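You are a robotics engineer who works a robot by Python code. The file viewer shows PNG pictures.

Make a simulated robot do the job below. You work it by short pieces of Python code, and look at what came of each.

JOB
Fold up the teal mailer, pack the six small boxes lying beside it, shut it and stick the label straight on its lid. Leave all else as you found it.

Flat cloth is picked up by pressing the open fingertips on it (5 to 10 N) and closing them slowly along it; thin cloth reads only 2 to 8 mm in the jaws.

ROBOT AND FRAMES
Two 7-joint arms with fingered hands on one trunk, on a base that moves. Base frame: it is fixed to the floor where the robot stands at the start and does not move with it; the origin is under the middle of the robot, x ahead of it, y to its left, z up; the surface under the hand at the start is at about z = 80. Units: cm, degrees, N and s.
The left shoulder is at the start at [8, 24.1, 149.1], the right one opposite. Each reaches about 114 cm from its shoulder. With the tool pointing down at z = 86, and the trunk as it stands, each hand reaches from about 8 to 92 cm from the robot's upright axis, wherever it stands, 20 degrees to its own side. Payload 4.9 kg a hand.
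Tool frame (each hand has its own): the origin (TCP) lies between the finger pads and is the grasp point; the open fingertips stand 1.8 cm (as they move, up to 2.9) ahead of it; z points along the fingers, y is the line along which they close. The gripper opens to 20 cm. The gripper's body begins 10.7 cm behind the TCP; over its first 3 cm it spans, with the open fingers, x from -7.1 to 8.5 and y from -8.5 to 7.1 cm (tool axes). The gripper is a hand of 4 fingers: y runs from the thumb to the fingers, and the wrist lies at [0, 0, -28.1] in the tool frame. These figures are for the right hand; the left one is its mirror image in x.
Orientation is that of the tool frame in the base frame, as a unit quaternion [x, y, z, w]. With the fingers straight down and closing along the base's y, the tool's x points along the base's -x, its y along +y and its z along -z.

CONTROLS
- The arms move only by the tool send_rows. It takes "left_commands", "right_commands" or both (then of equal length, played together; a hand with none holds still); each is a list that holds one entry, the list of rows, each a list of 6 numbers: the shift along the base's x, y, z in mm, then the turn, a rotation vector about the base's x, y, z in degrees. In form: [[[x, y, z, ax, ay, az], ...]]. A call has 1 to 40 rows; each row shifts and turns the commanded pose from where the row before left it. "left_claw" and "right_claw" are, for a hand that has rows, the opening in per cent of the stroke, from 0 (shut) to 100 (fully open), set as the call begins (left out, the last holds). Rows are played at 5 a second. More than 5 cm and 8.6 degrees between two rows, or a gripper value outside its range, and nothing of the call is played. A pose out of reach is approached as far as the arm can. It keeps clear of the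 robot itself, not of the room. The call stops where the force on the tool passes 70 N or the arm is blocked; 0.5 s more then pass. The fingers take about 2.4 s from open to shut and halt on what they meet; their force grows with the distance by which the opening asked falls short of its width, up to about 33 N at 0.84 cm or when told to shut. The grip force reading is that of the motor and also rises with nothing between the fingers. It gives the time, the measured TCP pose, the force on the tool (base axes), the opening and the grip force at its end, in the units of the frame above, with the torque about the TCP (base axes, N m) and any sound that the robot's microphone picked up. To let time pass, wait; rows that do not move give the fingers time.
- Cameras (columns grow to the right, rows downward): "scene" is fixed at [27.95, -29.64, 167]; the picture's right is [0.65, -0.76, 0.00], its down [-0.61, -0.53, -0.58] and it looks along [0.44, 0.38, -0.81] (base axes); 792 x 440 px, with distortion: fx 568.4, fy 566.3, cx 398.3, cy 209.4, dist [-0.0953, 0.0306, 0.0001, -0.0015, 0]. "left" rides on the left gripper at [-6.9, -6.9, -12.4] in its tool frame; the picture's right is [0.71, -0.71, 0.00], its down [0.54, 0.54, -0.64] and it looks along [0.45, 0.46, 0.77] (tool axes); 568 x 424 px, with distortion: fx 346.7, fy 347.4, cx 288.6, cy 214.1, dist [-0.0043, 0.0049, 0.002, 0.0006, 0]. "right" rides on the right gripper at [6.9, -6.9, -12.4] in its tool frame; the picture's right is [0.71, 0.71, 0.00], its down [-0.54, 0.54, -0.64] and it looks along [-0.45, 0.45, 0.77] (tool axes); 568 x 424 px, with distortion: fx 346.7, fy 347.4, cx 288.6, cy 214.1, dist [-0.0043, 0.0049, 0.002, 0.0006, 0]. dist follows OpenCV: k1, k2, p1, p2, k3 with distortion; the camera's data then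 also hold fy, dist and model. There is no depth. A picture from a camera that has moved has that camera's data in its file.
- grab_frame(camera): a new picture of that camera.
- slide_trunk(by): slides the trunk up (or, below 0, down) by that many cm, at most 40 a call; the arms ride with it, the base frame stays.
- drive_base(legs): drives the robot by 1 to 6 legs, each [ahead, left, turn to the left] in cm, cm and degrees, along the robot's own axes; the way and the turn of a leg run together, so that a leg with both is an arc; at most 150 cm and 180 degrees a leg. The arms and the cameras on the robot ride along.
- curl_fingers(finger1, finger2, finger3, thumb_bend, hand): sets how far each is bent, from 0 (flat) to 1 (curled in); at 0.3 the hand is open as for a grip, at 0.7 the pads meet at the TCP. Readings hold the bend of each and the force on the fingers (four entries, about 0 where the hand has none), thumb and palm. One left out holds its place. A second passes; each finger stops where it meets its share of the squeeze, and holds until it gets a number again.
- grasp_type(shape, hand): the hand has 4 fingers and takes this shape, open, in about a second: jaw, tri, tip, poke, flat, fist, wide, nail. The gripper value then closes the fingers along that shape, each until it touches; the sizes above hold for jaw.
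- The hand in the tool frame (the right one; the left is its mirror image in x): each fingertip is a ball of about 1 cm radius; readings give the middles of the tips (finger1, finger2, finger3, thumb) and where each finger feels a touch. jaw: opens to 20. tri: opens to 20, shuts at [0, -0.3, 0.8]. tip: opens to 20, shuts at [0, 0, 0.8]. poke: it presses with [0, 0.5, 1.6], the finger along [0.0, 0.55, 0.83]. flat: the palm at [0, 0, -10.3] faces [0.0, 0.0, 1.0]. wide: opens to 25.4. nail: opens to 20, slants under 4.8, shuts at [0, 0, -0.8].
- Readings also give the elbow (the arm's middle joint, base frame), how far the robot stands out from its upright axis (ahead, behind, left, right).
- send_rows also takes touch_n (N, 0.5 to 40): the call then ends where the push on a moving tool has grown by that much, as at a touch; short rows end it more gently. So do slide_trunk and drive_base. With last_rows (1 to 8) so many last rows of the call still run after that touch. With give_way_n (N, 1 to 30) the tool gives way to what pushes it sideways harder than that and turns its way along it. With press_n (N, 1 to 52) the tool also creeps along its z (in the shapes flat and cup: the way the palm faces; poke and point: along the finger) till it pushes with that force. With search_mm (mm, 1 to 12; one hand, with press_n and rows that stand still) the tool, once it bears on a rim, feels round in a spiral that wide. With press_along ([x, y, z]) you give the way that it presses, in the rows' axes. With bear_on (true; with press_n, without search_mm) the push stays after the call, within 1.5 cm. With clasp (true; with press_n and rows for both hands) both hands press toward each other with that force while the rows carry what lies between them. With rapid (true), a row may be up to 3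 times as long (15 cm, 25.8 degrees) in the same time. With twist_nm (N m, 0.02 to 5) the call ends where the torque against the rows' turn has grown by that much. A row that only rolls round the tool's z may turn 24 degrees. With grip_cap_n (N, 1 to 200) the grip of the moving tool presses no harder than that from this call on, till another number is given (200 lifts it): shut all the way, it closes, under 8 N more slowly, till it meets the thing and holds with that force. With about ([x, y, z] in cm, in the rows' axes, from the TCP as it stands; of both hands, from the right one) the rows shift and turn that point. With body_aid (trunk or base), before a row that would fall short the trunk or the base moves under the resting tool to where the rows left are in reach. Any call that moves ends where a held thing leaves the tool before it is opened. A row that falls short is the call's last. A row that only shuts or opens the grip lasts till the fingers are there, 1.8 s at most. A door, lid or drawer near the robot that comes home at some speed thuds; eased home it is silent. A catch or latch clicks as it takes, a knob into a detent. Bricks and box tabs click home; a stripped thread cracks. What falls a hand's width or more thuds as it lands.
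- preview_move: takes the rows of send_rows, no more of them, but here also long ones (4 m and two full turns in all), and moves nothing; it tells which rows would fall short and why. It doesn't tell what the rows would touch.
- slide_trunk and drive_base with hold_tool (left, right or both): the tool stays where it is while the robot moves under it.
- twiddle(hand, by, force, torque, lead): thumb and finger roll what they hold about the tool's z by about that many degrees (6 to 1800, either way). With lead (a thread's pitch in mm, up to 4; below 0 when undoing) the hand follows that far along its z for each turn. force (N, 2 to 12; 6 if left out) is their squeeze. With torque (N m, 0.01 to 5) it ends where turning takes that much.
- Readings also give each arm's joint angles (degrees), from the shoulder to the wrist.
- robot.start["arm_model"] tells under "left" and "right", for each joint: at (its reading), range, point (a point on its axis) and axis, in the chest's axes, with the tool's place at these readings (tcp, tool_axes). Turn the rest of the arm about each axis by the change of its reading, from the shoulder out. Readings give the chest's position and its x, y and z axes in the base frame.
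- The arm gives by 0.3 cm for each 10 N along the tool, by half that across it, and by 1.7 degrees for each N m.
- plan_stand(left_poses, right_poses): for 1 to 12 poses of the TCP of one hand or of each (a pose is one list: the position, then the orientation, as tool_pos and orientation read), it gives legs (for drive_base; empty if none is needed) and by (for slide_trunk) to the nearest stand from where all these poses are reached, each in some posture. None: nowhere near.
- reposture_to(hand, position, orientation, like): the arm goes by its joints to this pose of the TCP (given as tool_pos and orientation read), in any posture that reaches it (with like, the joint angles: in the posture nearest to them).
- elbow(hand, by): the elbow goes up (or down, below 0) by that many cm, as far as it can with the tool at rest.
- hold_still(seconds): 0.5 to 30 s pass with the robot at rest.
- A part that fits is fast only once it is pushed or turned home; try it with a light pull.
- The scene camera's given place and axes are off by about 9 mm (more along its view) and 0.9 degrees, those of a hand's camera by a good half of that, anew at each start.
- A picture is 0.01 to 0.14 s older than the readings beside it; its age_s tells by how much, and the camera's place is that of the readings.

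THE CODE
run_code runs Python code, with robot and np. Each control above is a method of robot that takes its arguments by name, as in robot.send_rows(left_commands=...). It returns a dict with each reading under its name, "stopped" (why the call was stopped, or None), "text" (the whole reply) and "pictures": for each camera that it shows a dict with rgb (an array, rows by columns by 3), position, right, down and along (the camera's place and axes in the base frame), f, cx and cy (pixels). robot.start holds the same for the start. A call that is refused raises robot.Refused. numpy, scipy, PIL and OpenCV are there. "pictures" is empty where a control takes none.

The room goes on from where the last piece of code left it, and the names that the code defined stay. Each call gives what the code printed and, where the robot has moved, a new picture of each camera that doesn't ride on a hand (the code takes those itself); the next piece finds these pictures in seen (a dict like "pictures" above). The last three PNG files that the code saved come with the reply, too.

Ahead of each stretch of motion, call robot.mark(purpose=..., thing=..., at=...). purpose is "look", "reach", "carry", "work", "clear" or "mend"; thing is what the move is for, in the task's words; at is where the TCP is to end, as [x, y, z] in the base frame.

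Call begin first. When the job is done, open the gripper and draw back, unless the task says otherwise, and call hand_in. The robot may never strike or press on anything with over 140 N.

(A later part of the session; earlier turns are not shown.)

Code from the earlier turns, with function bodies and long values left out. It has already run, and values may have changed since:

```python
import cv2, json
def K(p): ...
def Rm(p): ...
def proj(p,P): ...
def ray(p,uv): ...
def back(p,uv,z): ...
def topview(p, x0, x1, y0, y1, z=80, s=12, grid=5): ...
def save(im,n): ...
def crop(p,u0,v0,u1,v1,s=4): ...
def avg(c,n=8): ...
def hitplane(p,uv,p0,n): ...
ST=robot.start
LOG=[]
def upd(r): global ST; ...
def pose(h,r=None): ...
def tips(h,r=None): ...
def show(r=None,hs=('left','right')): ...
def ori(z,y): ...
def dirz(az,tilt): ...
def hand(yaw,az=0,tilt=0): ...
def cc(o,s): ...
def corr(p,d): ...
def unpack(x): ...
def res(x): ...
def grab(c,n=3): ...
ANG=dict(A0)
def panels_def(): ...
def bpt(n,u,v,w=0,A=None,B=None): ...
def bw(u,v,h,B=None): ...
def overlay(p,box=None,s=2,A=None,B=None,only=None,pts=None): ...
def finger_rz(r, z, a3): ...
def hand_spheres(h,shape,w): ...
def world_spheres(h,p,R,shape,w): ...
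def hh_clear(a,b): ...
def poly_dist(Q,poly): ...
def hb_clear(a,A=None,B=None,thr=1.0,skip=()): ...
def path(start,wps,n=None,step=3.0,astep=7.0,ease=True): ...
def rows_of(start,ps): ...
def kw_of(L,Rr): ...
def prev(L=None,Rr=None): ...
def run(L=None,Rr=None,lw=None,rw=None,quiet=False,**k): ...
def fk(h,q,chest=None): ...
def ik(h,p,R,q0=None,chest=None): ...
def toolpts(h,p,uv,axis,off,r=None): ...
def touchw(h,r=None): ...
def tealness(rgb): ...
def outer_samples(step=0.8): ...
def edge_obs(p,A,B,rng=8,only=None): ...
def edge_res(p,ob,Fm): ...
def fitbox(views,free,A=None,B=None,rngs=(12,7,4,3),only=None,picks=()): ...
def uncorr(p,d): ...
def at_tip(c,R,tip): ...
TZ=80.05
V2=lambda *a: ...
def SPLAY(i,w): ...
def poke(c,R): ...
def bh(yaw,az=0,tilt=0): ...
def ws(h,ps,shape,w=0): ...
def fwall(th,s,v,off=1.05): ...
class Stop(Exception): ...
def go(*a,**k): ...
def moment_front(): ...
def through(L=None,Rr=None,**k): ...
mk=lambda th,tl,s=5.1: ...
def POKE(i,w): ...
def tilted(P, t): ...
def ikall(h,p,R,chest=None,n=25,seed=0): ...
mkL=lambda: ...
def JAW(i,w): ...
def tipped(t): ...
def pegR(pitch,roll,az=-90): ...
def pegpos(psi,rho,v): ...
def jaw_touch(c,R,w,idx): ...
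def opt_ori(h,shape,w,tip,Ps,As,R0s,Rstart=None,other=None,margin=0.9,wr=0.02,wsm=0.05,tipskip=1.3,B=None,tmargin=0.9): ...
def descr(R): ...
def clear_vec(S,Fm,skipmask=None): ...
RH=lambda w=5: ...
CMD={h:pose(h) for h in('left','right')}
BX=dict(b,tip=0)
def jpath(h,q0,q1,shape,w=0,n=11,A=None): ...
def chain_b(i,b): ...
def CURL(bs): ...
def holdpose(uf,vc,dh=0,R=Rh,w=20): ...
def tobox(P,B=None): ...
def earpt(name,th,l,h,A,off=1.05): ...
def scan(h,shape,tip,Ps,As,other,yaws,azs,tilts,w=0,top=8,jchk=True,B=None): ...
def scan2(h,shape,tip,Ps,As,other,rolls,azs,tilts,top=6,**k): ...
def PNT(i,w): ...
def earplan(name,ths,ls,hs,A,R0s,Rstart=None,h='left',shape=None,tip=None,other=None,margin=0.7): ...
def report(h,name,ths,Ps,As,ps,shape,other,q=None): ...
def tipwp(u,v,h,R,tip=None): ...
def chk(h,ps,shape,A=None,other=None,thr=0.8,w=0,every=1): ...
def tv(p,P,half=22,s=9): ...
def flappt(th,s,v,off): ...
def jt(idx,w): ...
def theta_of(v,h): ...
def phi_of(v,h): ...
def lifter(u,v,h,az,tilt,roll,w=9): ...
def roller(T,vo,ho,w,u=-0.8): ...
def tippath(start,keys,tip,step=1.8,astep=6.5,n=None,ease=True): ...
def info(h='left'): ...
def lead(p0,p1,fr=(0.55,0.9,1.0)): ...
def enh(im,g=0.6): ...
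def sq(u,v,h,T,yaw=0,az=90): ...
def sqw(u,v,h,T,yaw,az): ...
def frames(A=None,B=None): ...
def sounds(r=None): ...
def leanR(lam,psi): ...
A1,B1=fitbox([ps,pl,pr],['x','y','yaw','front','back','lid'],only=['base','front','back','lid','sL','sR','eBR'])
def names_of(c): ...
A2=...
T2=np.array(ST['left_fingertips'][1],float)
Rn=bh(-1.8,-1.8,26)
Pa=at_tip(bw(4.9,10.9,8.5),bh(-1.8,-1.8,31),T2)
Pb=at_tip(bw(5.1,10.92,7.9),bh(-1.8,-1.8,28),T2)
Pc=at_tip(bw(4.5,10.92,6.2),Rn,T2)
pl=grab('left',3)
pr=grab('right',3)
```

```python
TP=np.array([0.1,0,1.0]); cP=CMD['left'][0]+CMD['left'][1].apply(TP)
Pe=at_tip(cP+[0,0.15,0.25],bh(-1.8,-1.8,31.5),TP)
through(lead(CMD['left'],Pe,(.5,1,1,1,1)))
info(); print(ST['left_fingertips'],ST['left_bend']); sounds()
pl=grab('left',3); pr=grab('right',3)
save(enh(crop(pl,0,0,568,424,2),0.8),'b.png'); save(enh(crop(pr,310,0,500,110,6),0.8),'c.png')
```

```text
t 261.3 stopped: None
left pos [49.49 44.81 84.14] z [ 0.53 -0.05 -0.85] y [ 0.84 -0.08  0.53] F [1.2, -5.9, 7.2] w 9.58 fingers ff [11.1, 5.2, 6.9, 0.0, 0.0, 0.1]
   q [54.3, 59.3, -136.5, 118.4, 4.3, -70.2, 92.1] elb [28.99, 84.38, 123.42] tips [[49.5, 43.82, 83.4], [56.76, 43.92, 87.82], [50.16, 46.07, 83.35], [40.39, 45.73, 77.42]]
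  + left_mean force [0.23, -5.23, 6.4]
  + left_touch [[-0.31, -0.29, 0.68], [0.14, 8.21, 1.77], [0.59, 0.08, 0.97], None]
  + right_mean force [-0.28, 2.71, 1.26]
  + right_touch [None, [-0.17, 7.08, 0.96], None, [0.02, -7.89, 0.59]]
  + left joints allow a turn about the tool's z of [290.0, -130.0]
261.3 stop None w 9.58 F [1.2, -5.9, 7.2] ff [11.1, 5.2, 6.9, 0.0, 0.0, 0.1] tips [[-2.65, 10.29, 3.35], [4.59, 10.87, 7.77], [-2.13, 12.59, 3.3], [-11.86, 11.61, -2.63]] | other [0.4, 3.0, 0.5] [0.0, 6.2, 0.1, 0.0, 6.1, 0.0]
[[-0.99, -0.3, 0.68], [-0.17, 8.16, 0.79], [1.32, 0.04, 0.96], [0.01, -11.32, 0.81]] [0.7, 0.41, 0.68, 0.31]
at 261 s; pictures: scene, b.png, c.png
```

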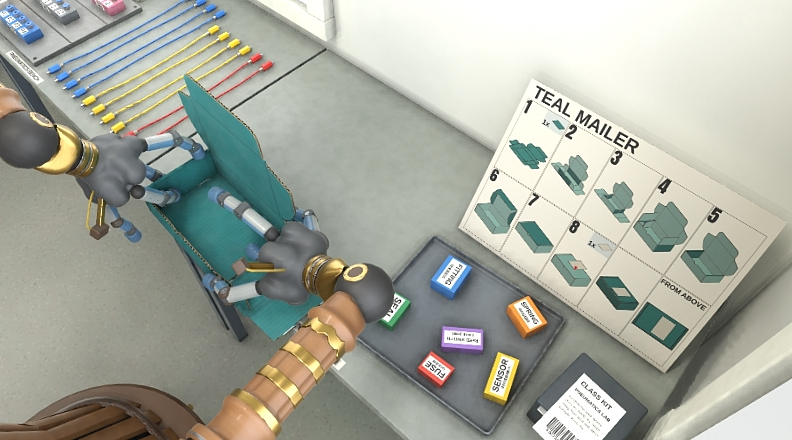

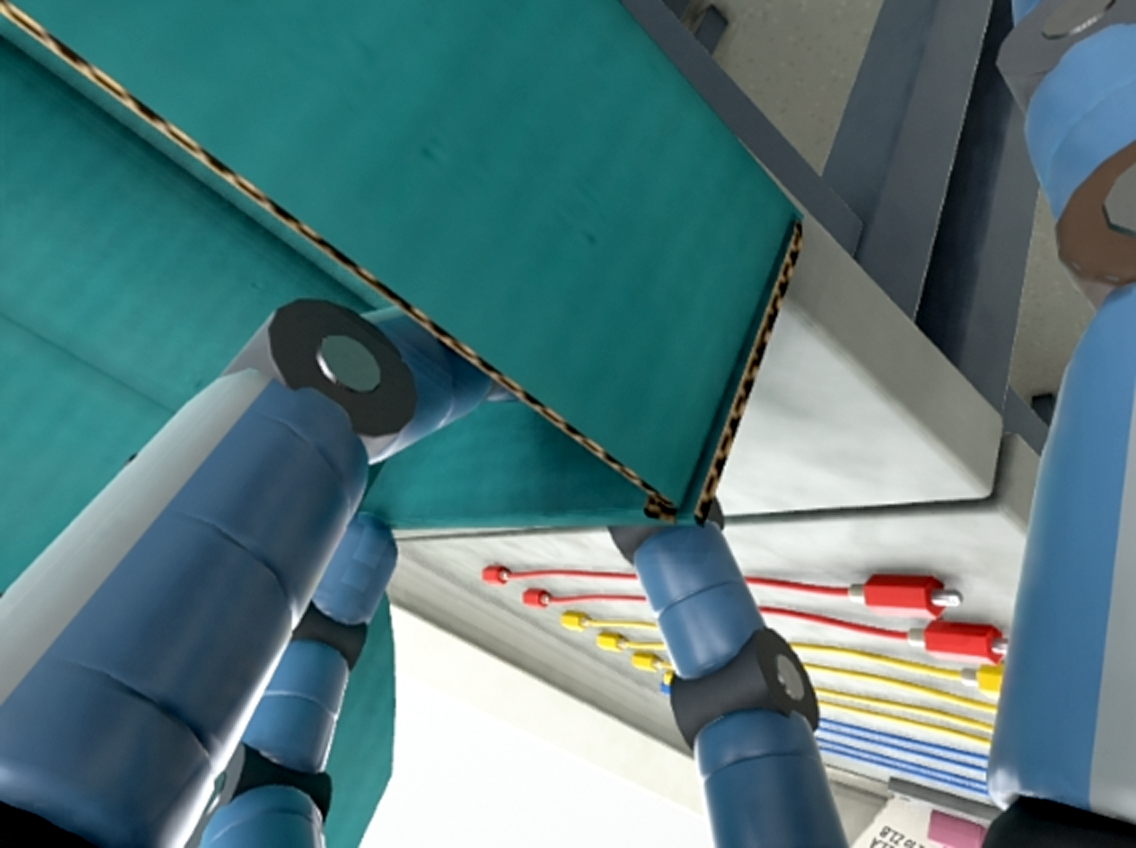

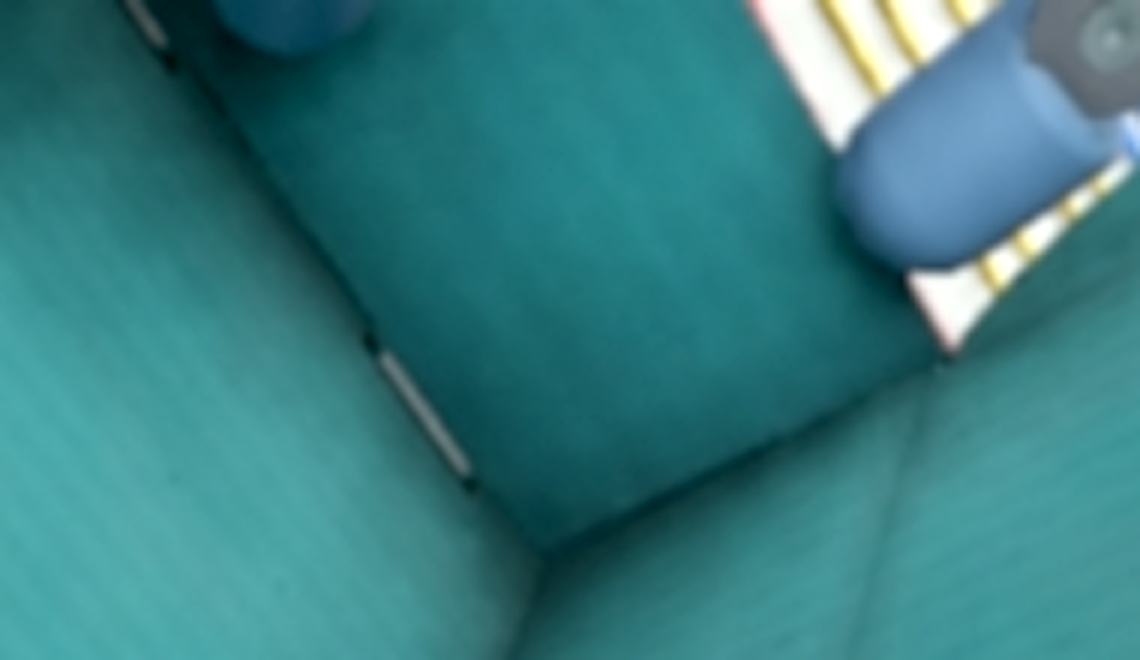

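```python
Pc=at_tip(bw(4.3,10.98,5.2),bh(-1.8,-1.8,22),T2)
through(lead(CMD['left'],Pc,(.25,.5,.75,1,1)))
info(); print(ST['left_fingertips'],ST['left_bend']); sounds()
pl=grab('left',3); pr=grab('right',3)
save(enh(crop(pl,0,0,568,424,2),0.8),'b.png'); save(enh(crop(pr,310,0,500,110,6),0.8),'c.png')
```

```text
t 264.3 stopped: None
left pos [49.23 44.77 84.28] z [ 0.43 -0.04 -0.9 ] y [ 0.9  -0.08  0.43] F [-5.2, 4.6, 29.0] w 10.02 fingers ff [7.3, 27.8, 11.4, 0.0, 0.0, 0.1]
   q [52.3, 60.9, -132.9, 117.6, 15.1, -69.8, 88.5] elb [30.7, 83.81, 124.63] tips [[49.62, 43.95, 83.77], [57.65, 43.89, 87.94], [50.25, 46.35, 83.56], [39.42, 45.68, 78.64]]
  + left_touch [[-0.04, 0.21, 0.52], [0.12, 9.54, 1.39], [0.87, 0.47, 1.03], None]
  + right_touch [None, [-0.21, 6.82, 1.07], None, [-0.05, -8.12, 0.68]]
  + left joints allow a turn about the tool's z of [290.0, -140.0]
264.3 stop None w 10.02 F [-5.2, 4.6, 29.0] ff [7.3, 27.8, 11.4, 0.0, 0.0, 0.1] tips [[-2.53, 10.44, 3.72], [5.48, 10.9, 7.89], [-2.07, 12.88, 3.51], [-12.83, 11.49, -1.41]] | other [-0.7, -1.8, -0.1] [0.0, 5.0, 0.0, 0.0, 6.0, 0.0]
[[-0.78, 0.2, 0.66], [-0.11, 9.22, 0.37], [1.67, 0.47, 1.03], [0.01, -11.32, 0.81]] [0.71, 0.38, 0.67, 0.31]
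at 264 s; pictures: scene, b.png, c.png
```

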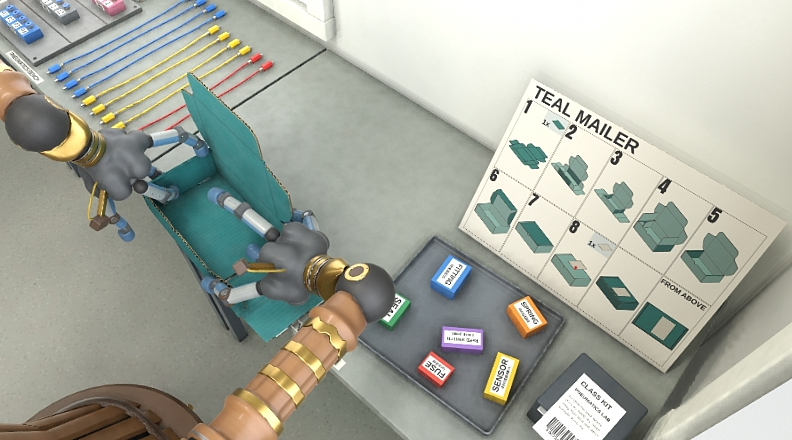

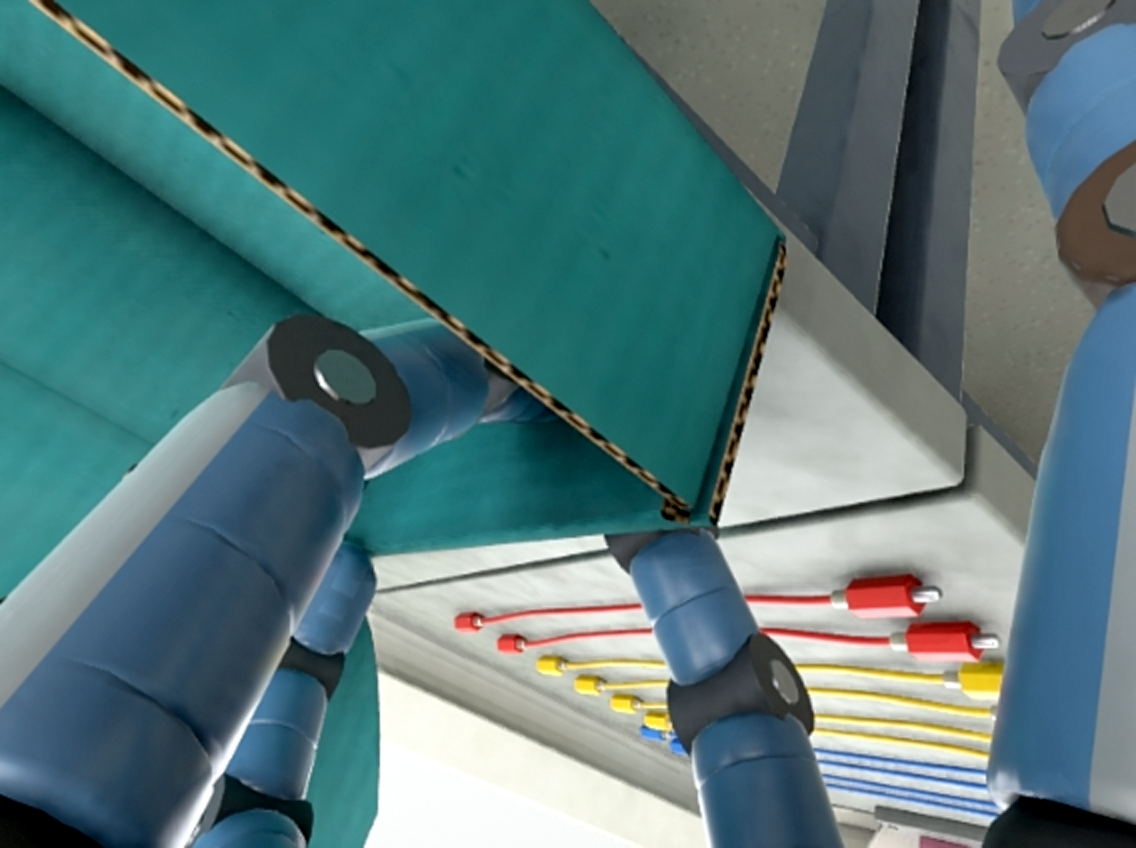

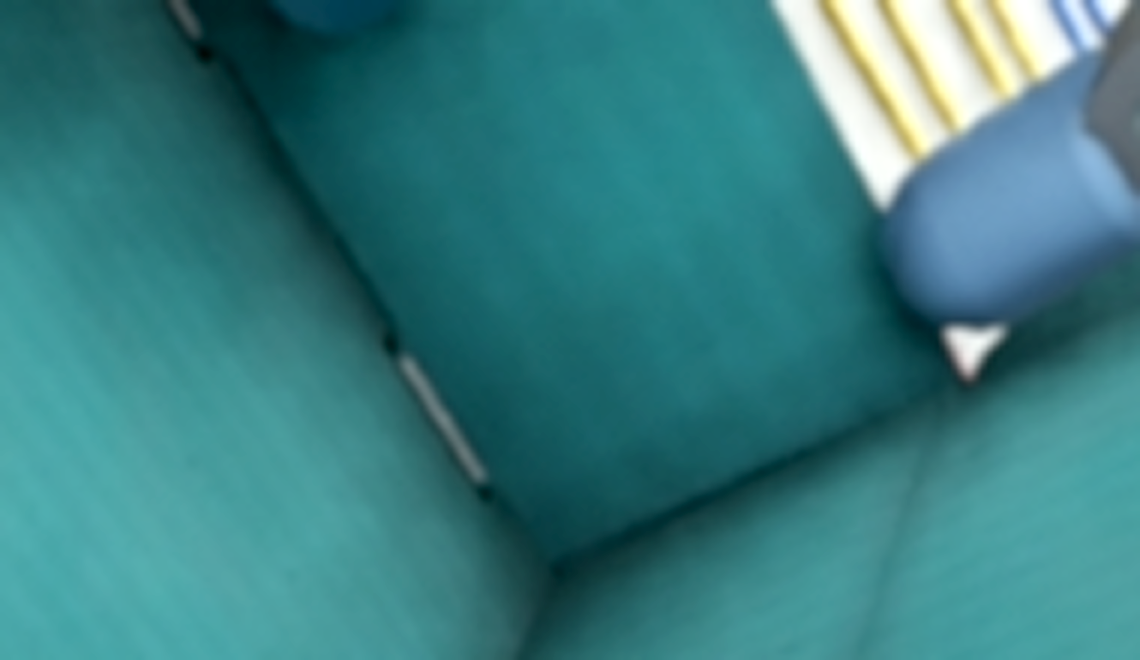

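```python
for r in LOG[-4:]:
    print(r['clock'],r['stopped'],[(k,r[k]) for k in r if k not in robot.start and 'touch' not in k])
pl=grab('left',6); pr=grab('right',6); ps=grab('scene',4)
save(enh(crop(pl,300,220,390,285,12),0.7),'a.png')
A2,B2=fitbox([ps,pl,pr],['x','y','yaw','roll','front','back','lid','sL'],A=dict(A2,sL=90),B=dict(BX,roll=0.1),only=['base','front','back','lid','sL','sR','eBR','tuck','dustL','r2R','r1R'])
save(overlay(ps,(120,50,360,350),4,A2,B2),'b.png')
print(tobox(tips('left'),B2).round(2).tolist())
p_,R_=pose('left'); print([tobox(p_+R_.apply(t),B2).round(2).tolist() for t in ST['left_touch'][:3]])
print(LOG[-1]['text'][-700:])
```

```text
260.2 None [('left_mean force', [-4.56, -2.41, 16.66]), ('right_mean force', [0.36, 2.43, 1.47])]
261.3 None [('left_mean force', [0.23, -5.23, 6.4]), ('right_mean force', [-0.28, 2.71, 1.26]), ("left joints allow a turn about the tool's z of", [290.0, -130.0])]
263.0 stopped in row 5 (right hand): the held thing left the tool; the commanded pose is now the measured one [("left joints allow a turn about the tool's z of", [290.0, -130.0]), ('stopped in row 5 (right hand)', 'the held thing left the tool; the commanded pose is now the measured one')]
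264.3 None [("left joints allow a turn about the tool's z of", [290.0, -140.0])]
{'x': (51.55, 0.06), 'y': (34.12, 0.03), 'yaw': (-5.99, 0.16), 'roll': (-0.85, 0.16), 'front': (90.59, 0.77), 'back': (92.2, 0.44), 'lid': (-2.34, 0.5), 'sL': (90.63, 2.1)} [58, 16, 15] med 0.56
[[-2.94, 9.58, 3.72], [5.05, 10.35, 7.89], [-2.57, 12.03, 3.51], [-13.26, 10.23, -1.41]]
[[-3.0, 10.32, 3.85], [5.78, 10.59, 7.11], [-2.56, 11.23, 3.51]]
rasp_force: 5.4
right_shape: fingers
right_bend: [0.3, 0.44, 0.7, 0.42]
right_finger forces: [0.0, 5.0, 0.0, 0.0, 6.0, 0.0]
right_fingertips: [[10.99, -0.04, 0.79], [-0.47, 7.58, 0.83], [-1.03, 0.03, 0.76], [-0.04, -8.9, 0.7]]
right_touch: [-, [-0.21, 6.82, 1.07], -, [-0.05, -8.12, 0.68]]
right_joint angles: [76.1, 19.9, -86.4, 80.3, 84.2, -84.0, -5.9]
right_elbow: [12.95, -6.03, 107.17]
left joints allow a turn about the tool's z of: [290.0, -140.0]
trunk travel left (down, up): [-51.0, 33.0]
robot x, y, heading: [-2.96, 31.88, 0.0]
stands out: [65.2, 30.0, 59.9, 45.6]
chest position: [-2.63, 31.98, 149.12]
chest axes: [[1.0, -0.0017, -0.0007], [0.0017, 1.0, 0.0001], [0.0007, -0.0001, 1.0]]
at 264 s; pictures: a.png, b.png
```

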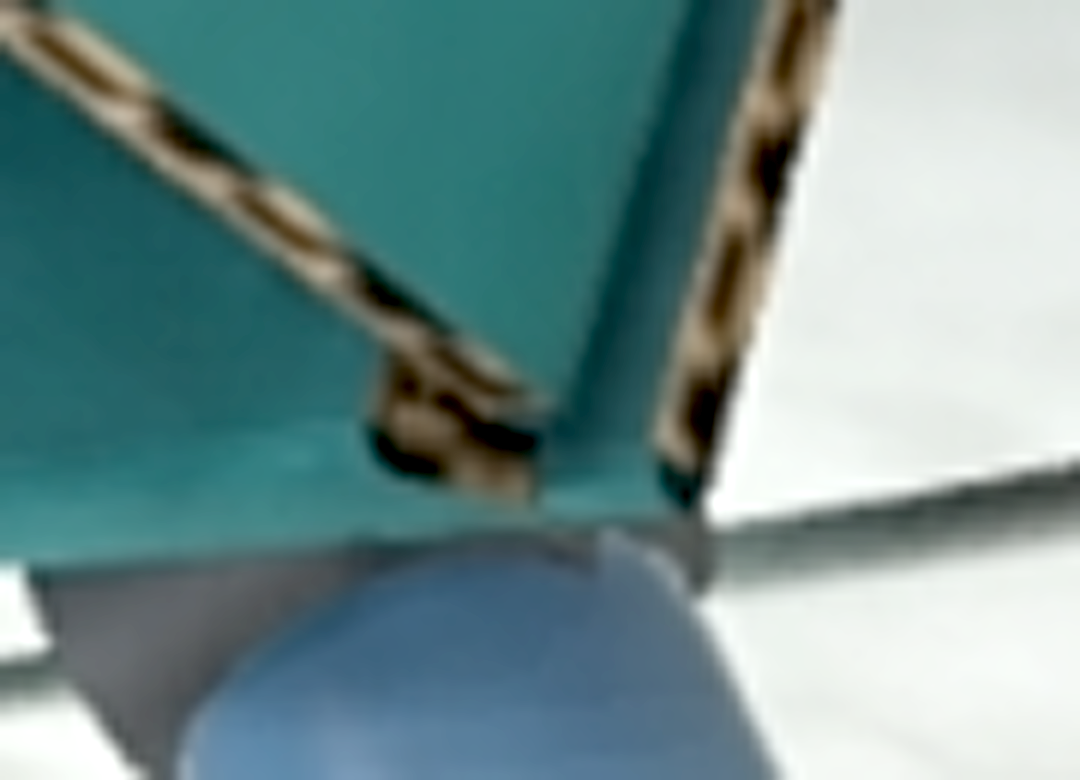

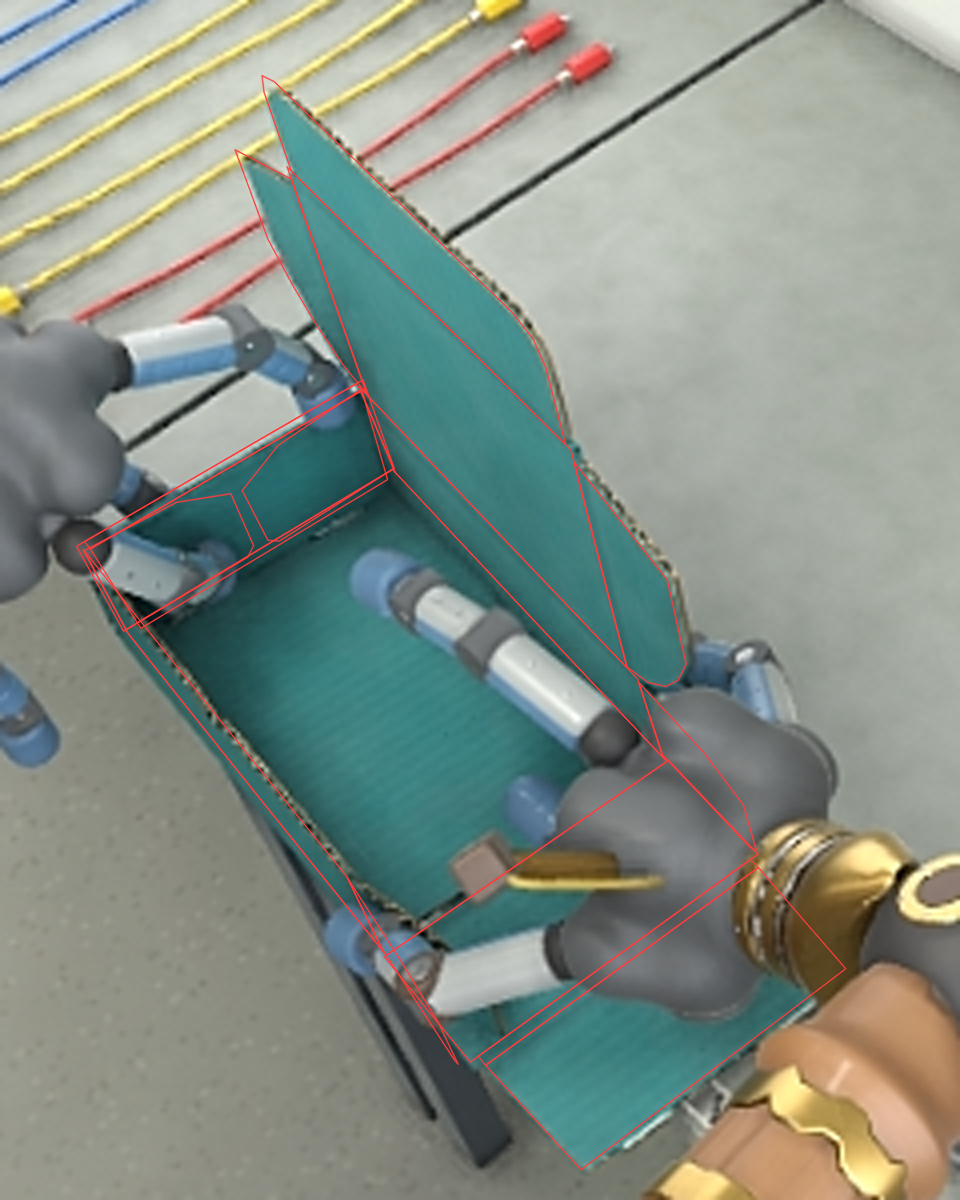

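```python
def stripe(tag):
    p=grab('right',4); im=enh(crop(p,330,0,480,110,5),0.8).copy(); cv2.putText(im,tag,(10,30),0,1,(255,255,255),2); return im
def extra(r=None):
    r=r or ST; print('   extra:',[(k,r[k]) for k in r if k not in robot.start and 'touch' not in k and 'mean' not in k and 'allow' not in k])
ims=[stripe('before')]
upd(robot.curl_fingers(finger2=0.36,thumb_bend=0.34,hand='right')); info(); extra(); ims.append(stripe('R free'))
save(np.hstack(ims),'c.png')
pl=grab('left',4); save(enh(crop(pl,300,220,390,285,12),0.7),'a.png')
```

```text
265.3 stop None w 10.08 F [-5.3, 2.1, 29.3] ff [8.7, 27.4, 9.4, 0.0, 0.0, 0.0] tips [[-2.51, 10.41, 3.65], [5.6, 11.09, 7.76], [-2.05, 12.68, 3.39], [-12.82, 11.45, -1.45]] | other [-0.2, -0.1, -0.5] [0.0, 0.0, 0.0, 0.0, 0.0, 0.0]
   extra: []
at 265 s; pictures: scene, c.png, a.png
```

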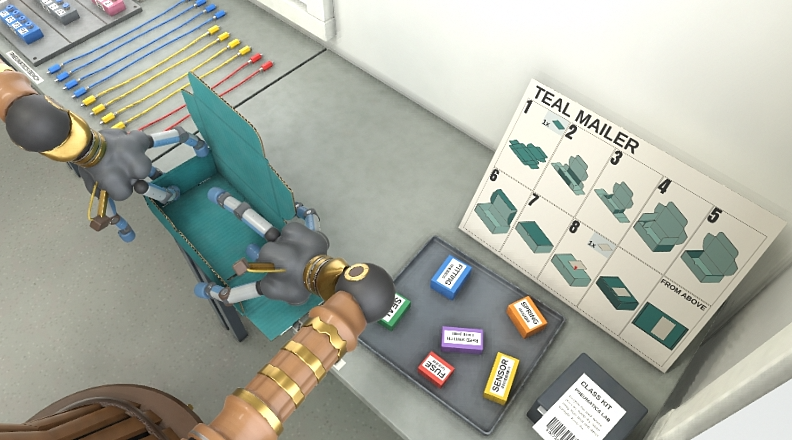

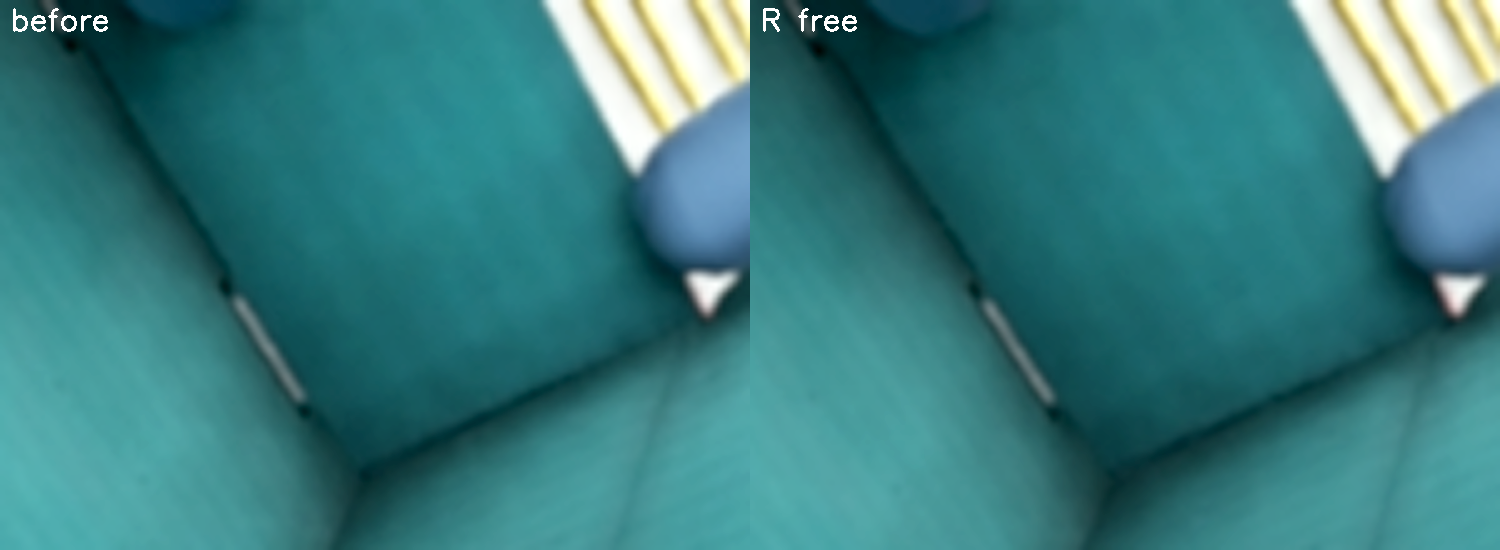

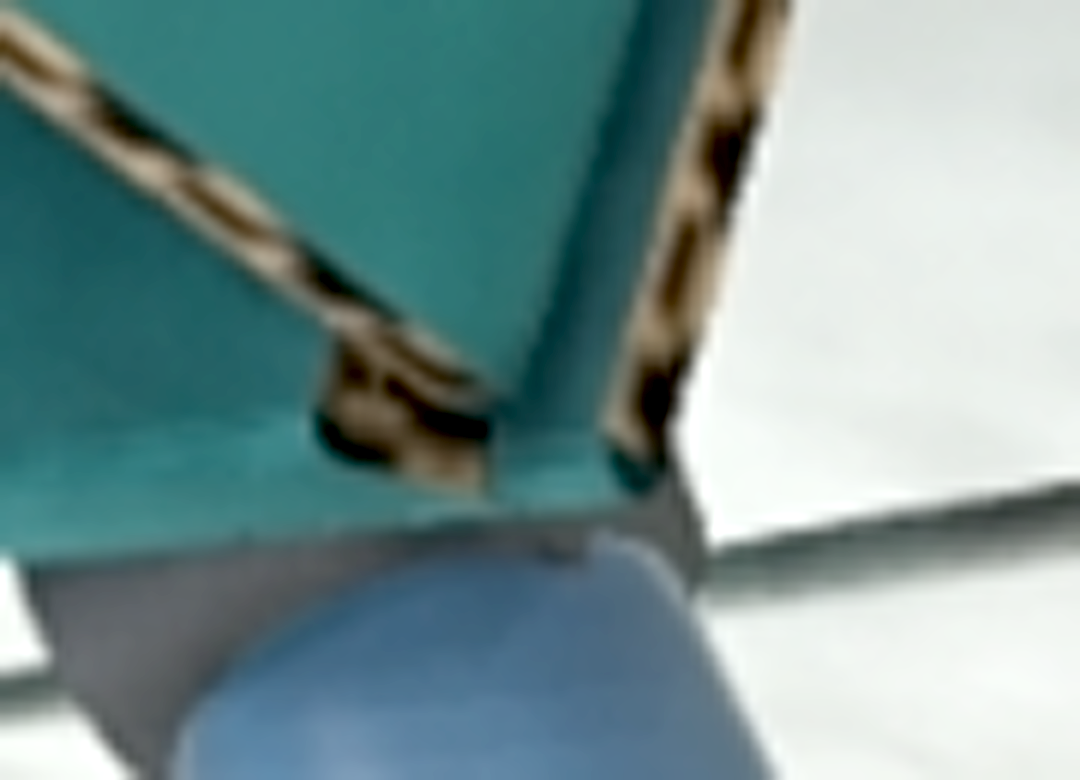

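```python
upd(robot.curl_fingers(finger1=0.675,finger3=0.63,hand='left')); info(); extra(); print(ST['left_fingertips']); ims.append(stripe('pinch free'))
save(np.hstack(ims[-2:]),'c.png')
pl=grab('left',4); save(enh(crop(pl,300,220,390,285,12),0.7),'a.png')
```

```text
266.6 stop None w 10.19 F [-2.5, -1.2, 15.5] ff [0.1, 16.4, 0.0, 0.0, 0.0, 0.0] tips [[-2.73, 9.3, 3.13], [6.69, 10.96, 7.94], [-2.15, 13.5, 2.9], [-13.19, 11.58, -1.52]] | other [0.0, 0.8, -0.1] [0.0, 0.0, 0.1, 0.1, 0.7, 0.1]
   extra: []
[[-1.92, 0.19, 0.74], [0.05, 10.69, 0.05], [2.3, 0.5, 1.11], [0.01, -11.32, 0.81]]
at 267 s; pictures: scene, c.png, a.png
```

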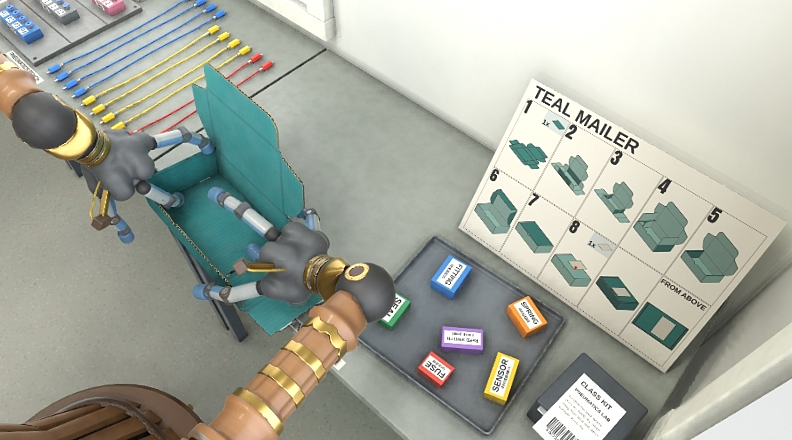

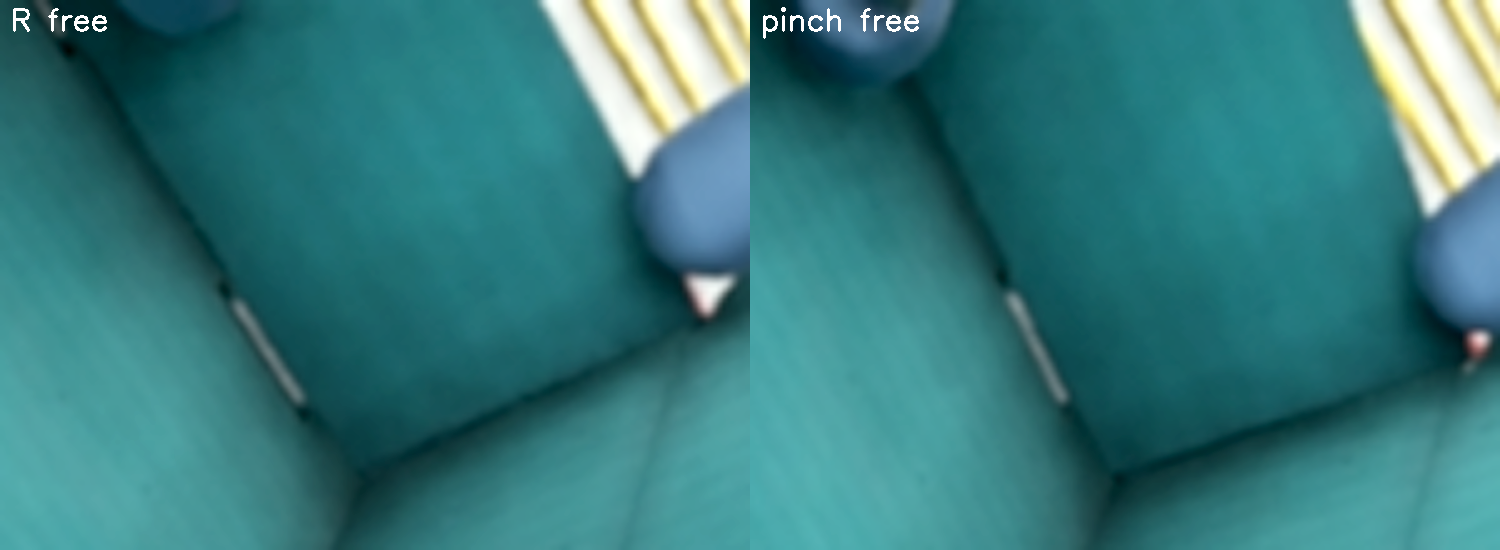

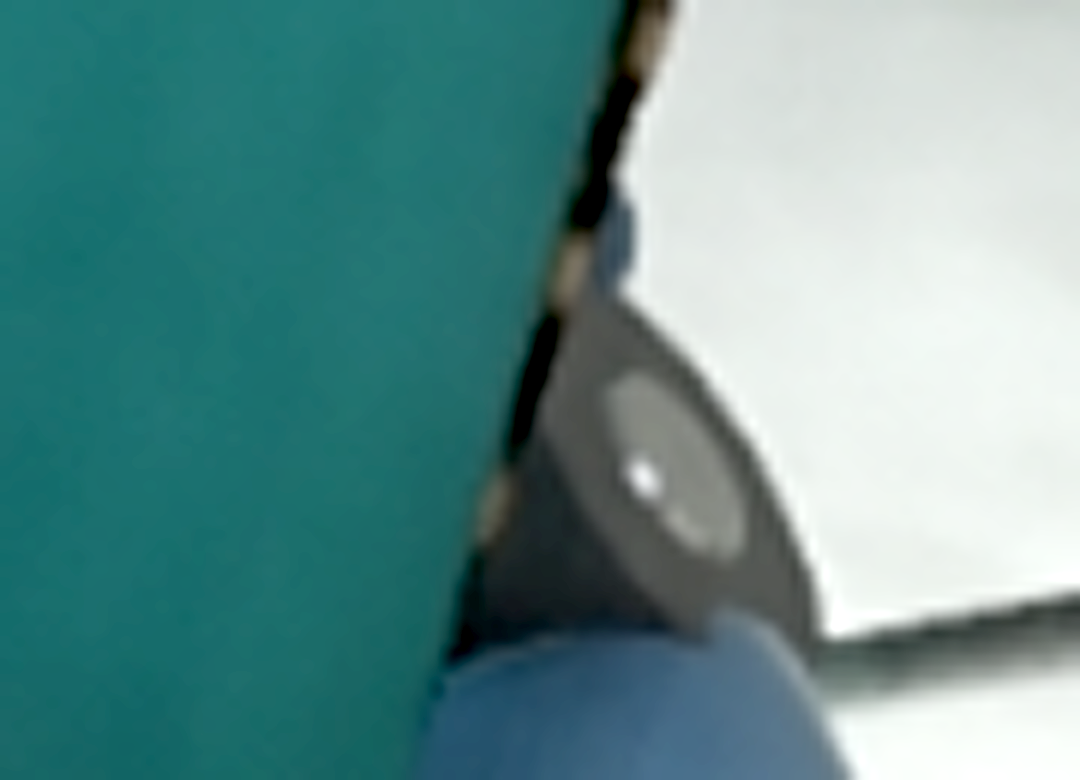

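```python
pl=grab('left',6); pr=grab('right',8); ps=grab('scene',4)
best=None
for y0 in (-8,-11):
    A2,B2=fitbox([ps,pl,pr],['x','y','yaw','back','lid'],A=dict(ANG,sL=90,front=90,back=90,lid=0),B=dict(BX,x=51.9,y=33.9,yaw=y0,roll=0),only=['base','front','back','lid','sL','sR','eBR','tuck','dustL','r2R','r1R'],rngs=(18,12,7,4,3))
save(overlay(ps,(120,50,360,350),4,A2,B2),'a.png'); save(overlay(pl,None,2,A2,B2,only=['front','sL','r1L','r2L']),'b.png'); save(overlay(pr,None,2,A2,B2),'c.png')
print(tobox(tips('left'),B2).round(2).tolist(),tobox(tips('right'),B2).round(2).tolist())
```

```text
{'x': (52.13, 0.07), 'y': (33.55, 0.06), 'yaw': (-5.14, 0.13), 'back': (87.63, 0.58), 'lid': (-4.49, 0.68)} [64, 12, 7] med 0.45
{'x': (51.9, 0.07), 'y': (33.46, 0.06), 'yaw': (-5.75, 0.32), 'back': (88.49, 1.35), 'lid': (-6.21, 1.78)} [53, 10, 3] med 0.57
[[-3.47, 9.07, 3.13], [5.88, 11.06, 7.94], [-3.04, 13.29, 2.9], [-14.01, 10.99, -1.52]] [[-0.35, -5.38, 14.59], [9.85, -8.56, 4.56], [0.61, -10.64, 3.82], [-10.7, -12.26, 4.95]]
at 267 s; pictures: a.png, b.png, c.png
```

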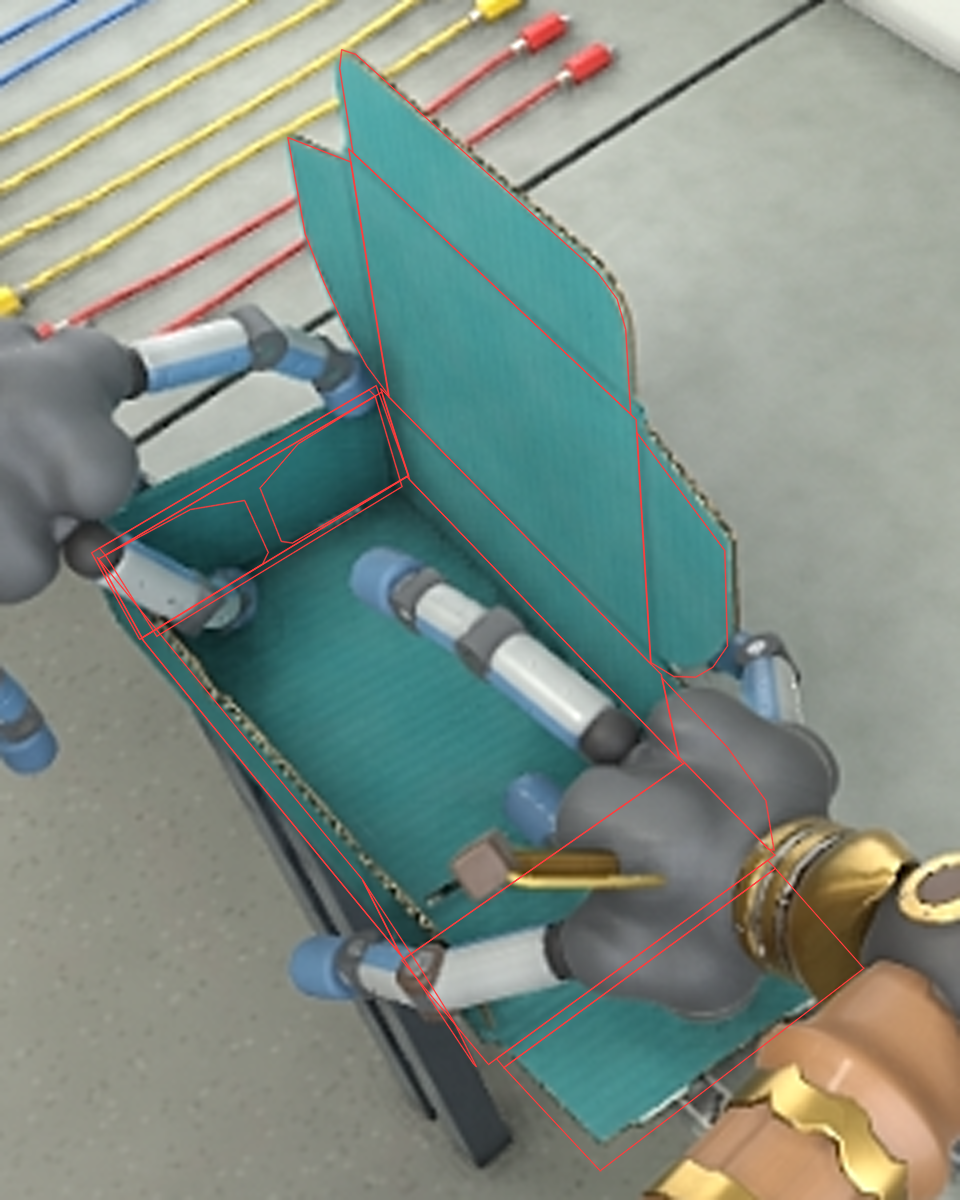

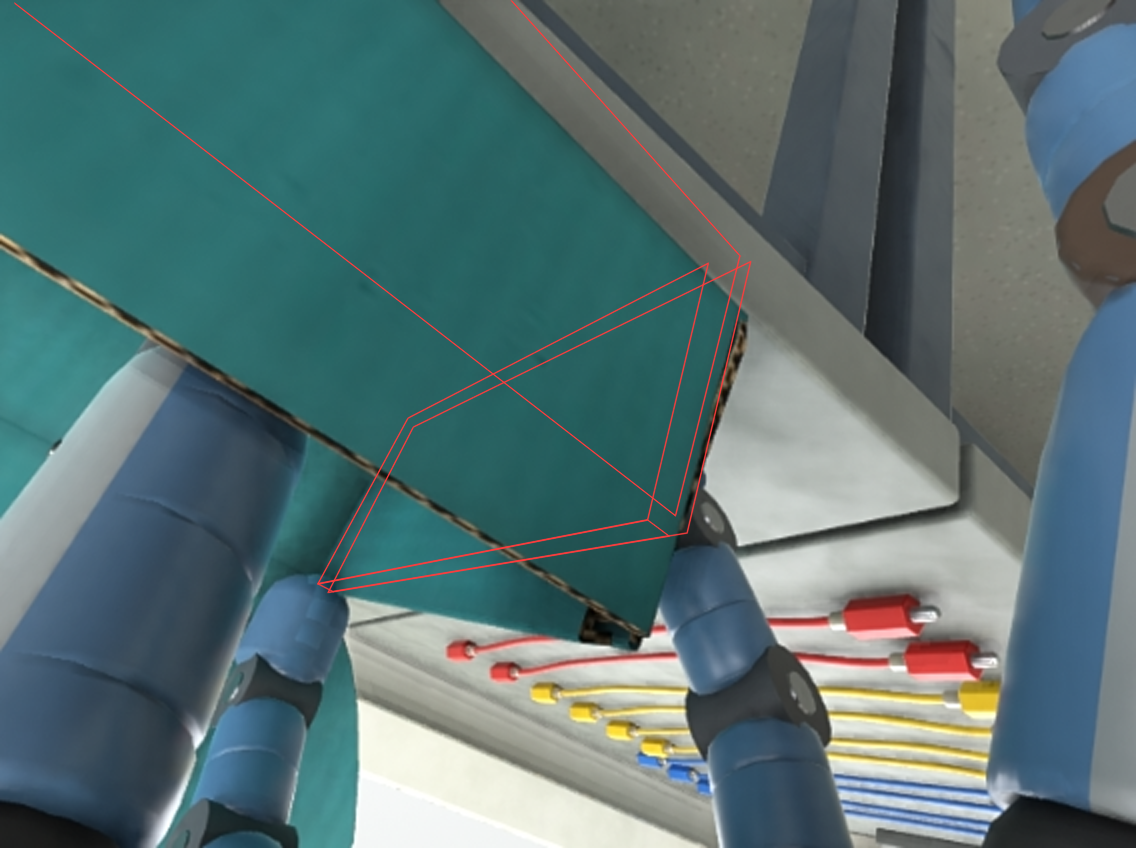

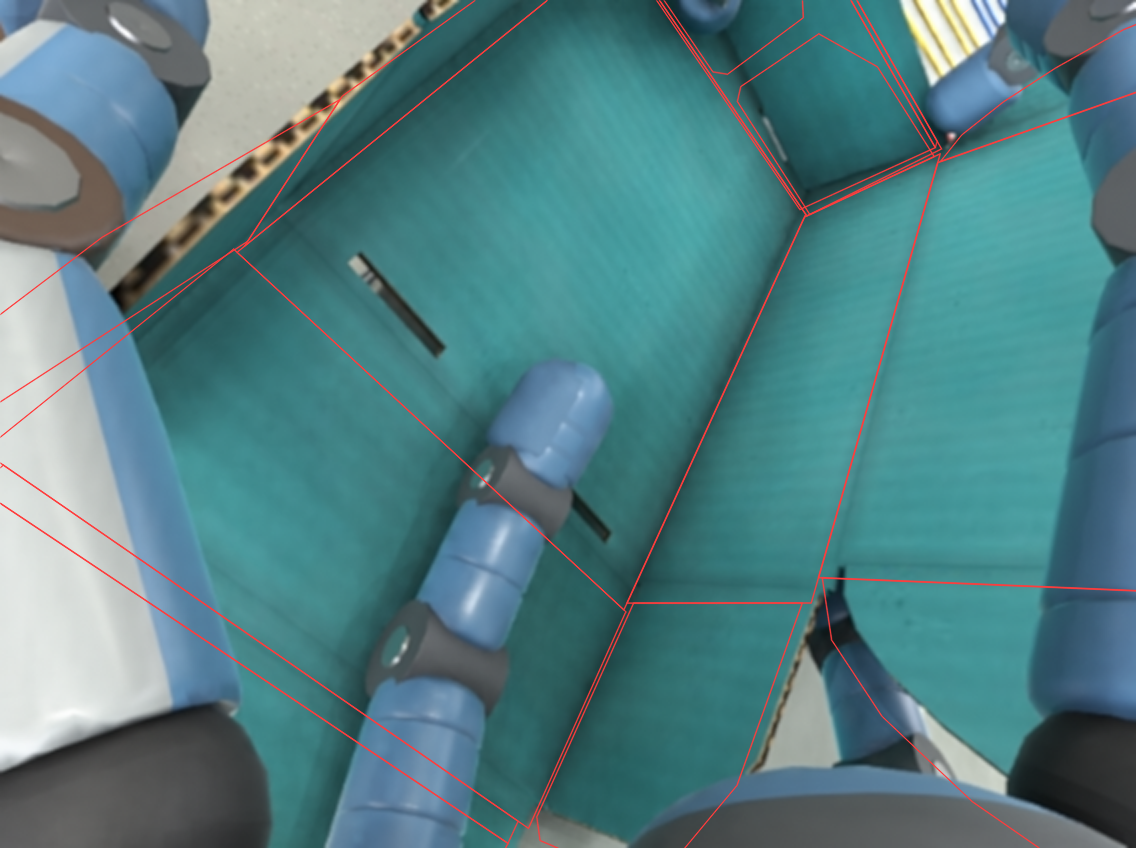

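```python
print([(r['clock'],list(r['pictures'].keys())) for r in LOG[-14:]])
pr0=dict(pr)
f_=lambda x,y:np.array([130+(x+.5)/6-.5,120+(y+.5)/6-.5])
q={k:tobox(back(pr0,f_(*v),TZ+0.25),B1).ravel().round(2) for k,v in dict(far0=(172,137),far1=(452,385),near0=(135,172),near1=(428,416),cr0=(0,130),cr1=(630,640),far2=(1024,890),near2=(1008,918),cr2=(900,890)).items()}
print(q)
from scipy.ndimage import map_coordinates as mc
def prof(im,a,b,half=30):
    a=np.array(a,float); b=np.array(b,float); d=(b-a)/np.linalg.norm(b-a); n=np.array([d[1],-d[0]]); s=np.arange(-half,half+1)
    P=[a+(b-a)*t+s[:,None]*n for t in np.linspace(0,1,15)]
    return s,np.array([np.mean([mc(im[...,c].astype(float),[p[:,1],p[:,0]],order=1) for p in P],0) for c in range(3)])
import matplotlib; matplotlib.use('Agg')
```

```text
[(250.5, []), (251.4, []), (253.8, []), (255.0, []), (255.9, []), (256.7, []), (258.4, []), (259.3, []), (260.2, []), (261.3, []), (263.0, []), (264.3, []), (265.3, []), (266.6, [])]
{'far0': array([ -5.32, -10.89,   0.25]), 'far1': array([ -2.2 , -10.88,   0.25]), 'near0': array([ -5.34, -11.37,   0.25]), 'near1': array([ -2.2 , -11.28,   0.25]), 'cr0': array([ -6.27, -11.88,   0.25]), 'cr1': array([  0.52, -11.64,   0.25]), 'far2': array([  5.64, -10.84,   0.25]), 'near2': array([  5.61, -11.21,   0.25]), 'cr2': array([  4.31, -11.78,   0.25])}
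Traceback (most recent call last):
  File "code129", line 11, in <module>
    import matplotlib; matplotlib.use('Agg')
    ^^^^^^^^^^^^^^^^^
ModuleNotFoundError: No module named 'matplotlib'
at 267 s; pictures: none, as the robot has not moved
```

```python
pr=grab('right',10)
g=pr['rgb'].astype(float)[...,1]
hp=g-cv2.GaussianBlur(g,(0,0),6)
im=np.clip(128+hp*14,0,255).astype(np.uint8)
save(cv2.resize(im[90:424,60:400],None,fx=4,fy=4,interpolation=cv2.INTER_CUBIC),'a.png')
```

```text
at 267 s; pictures: a.png
```

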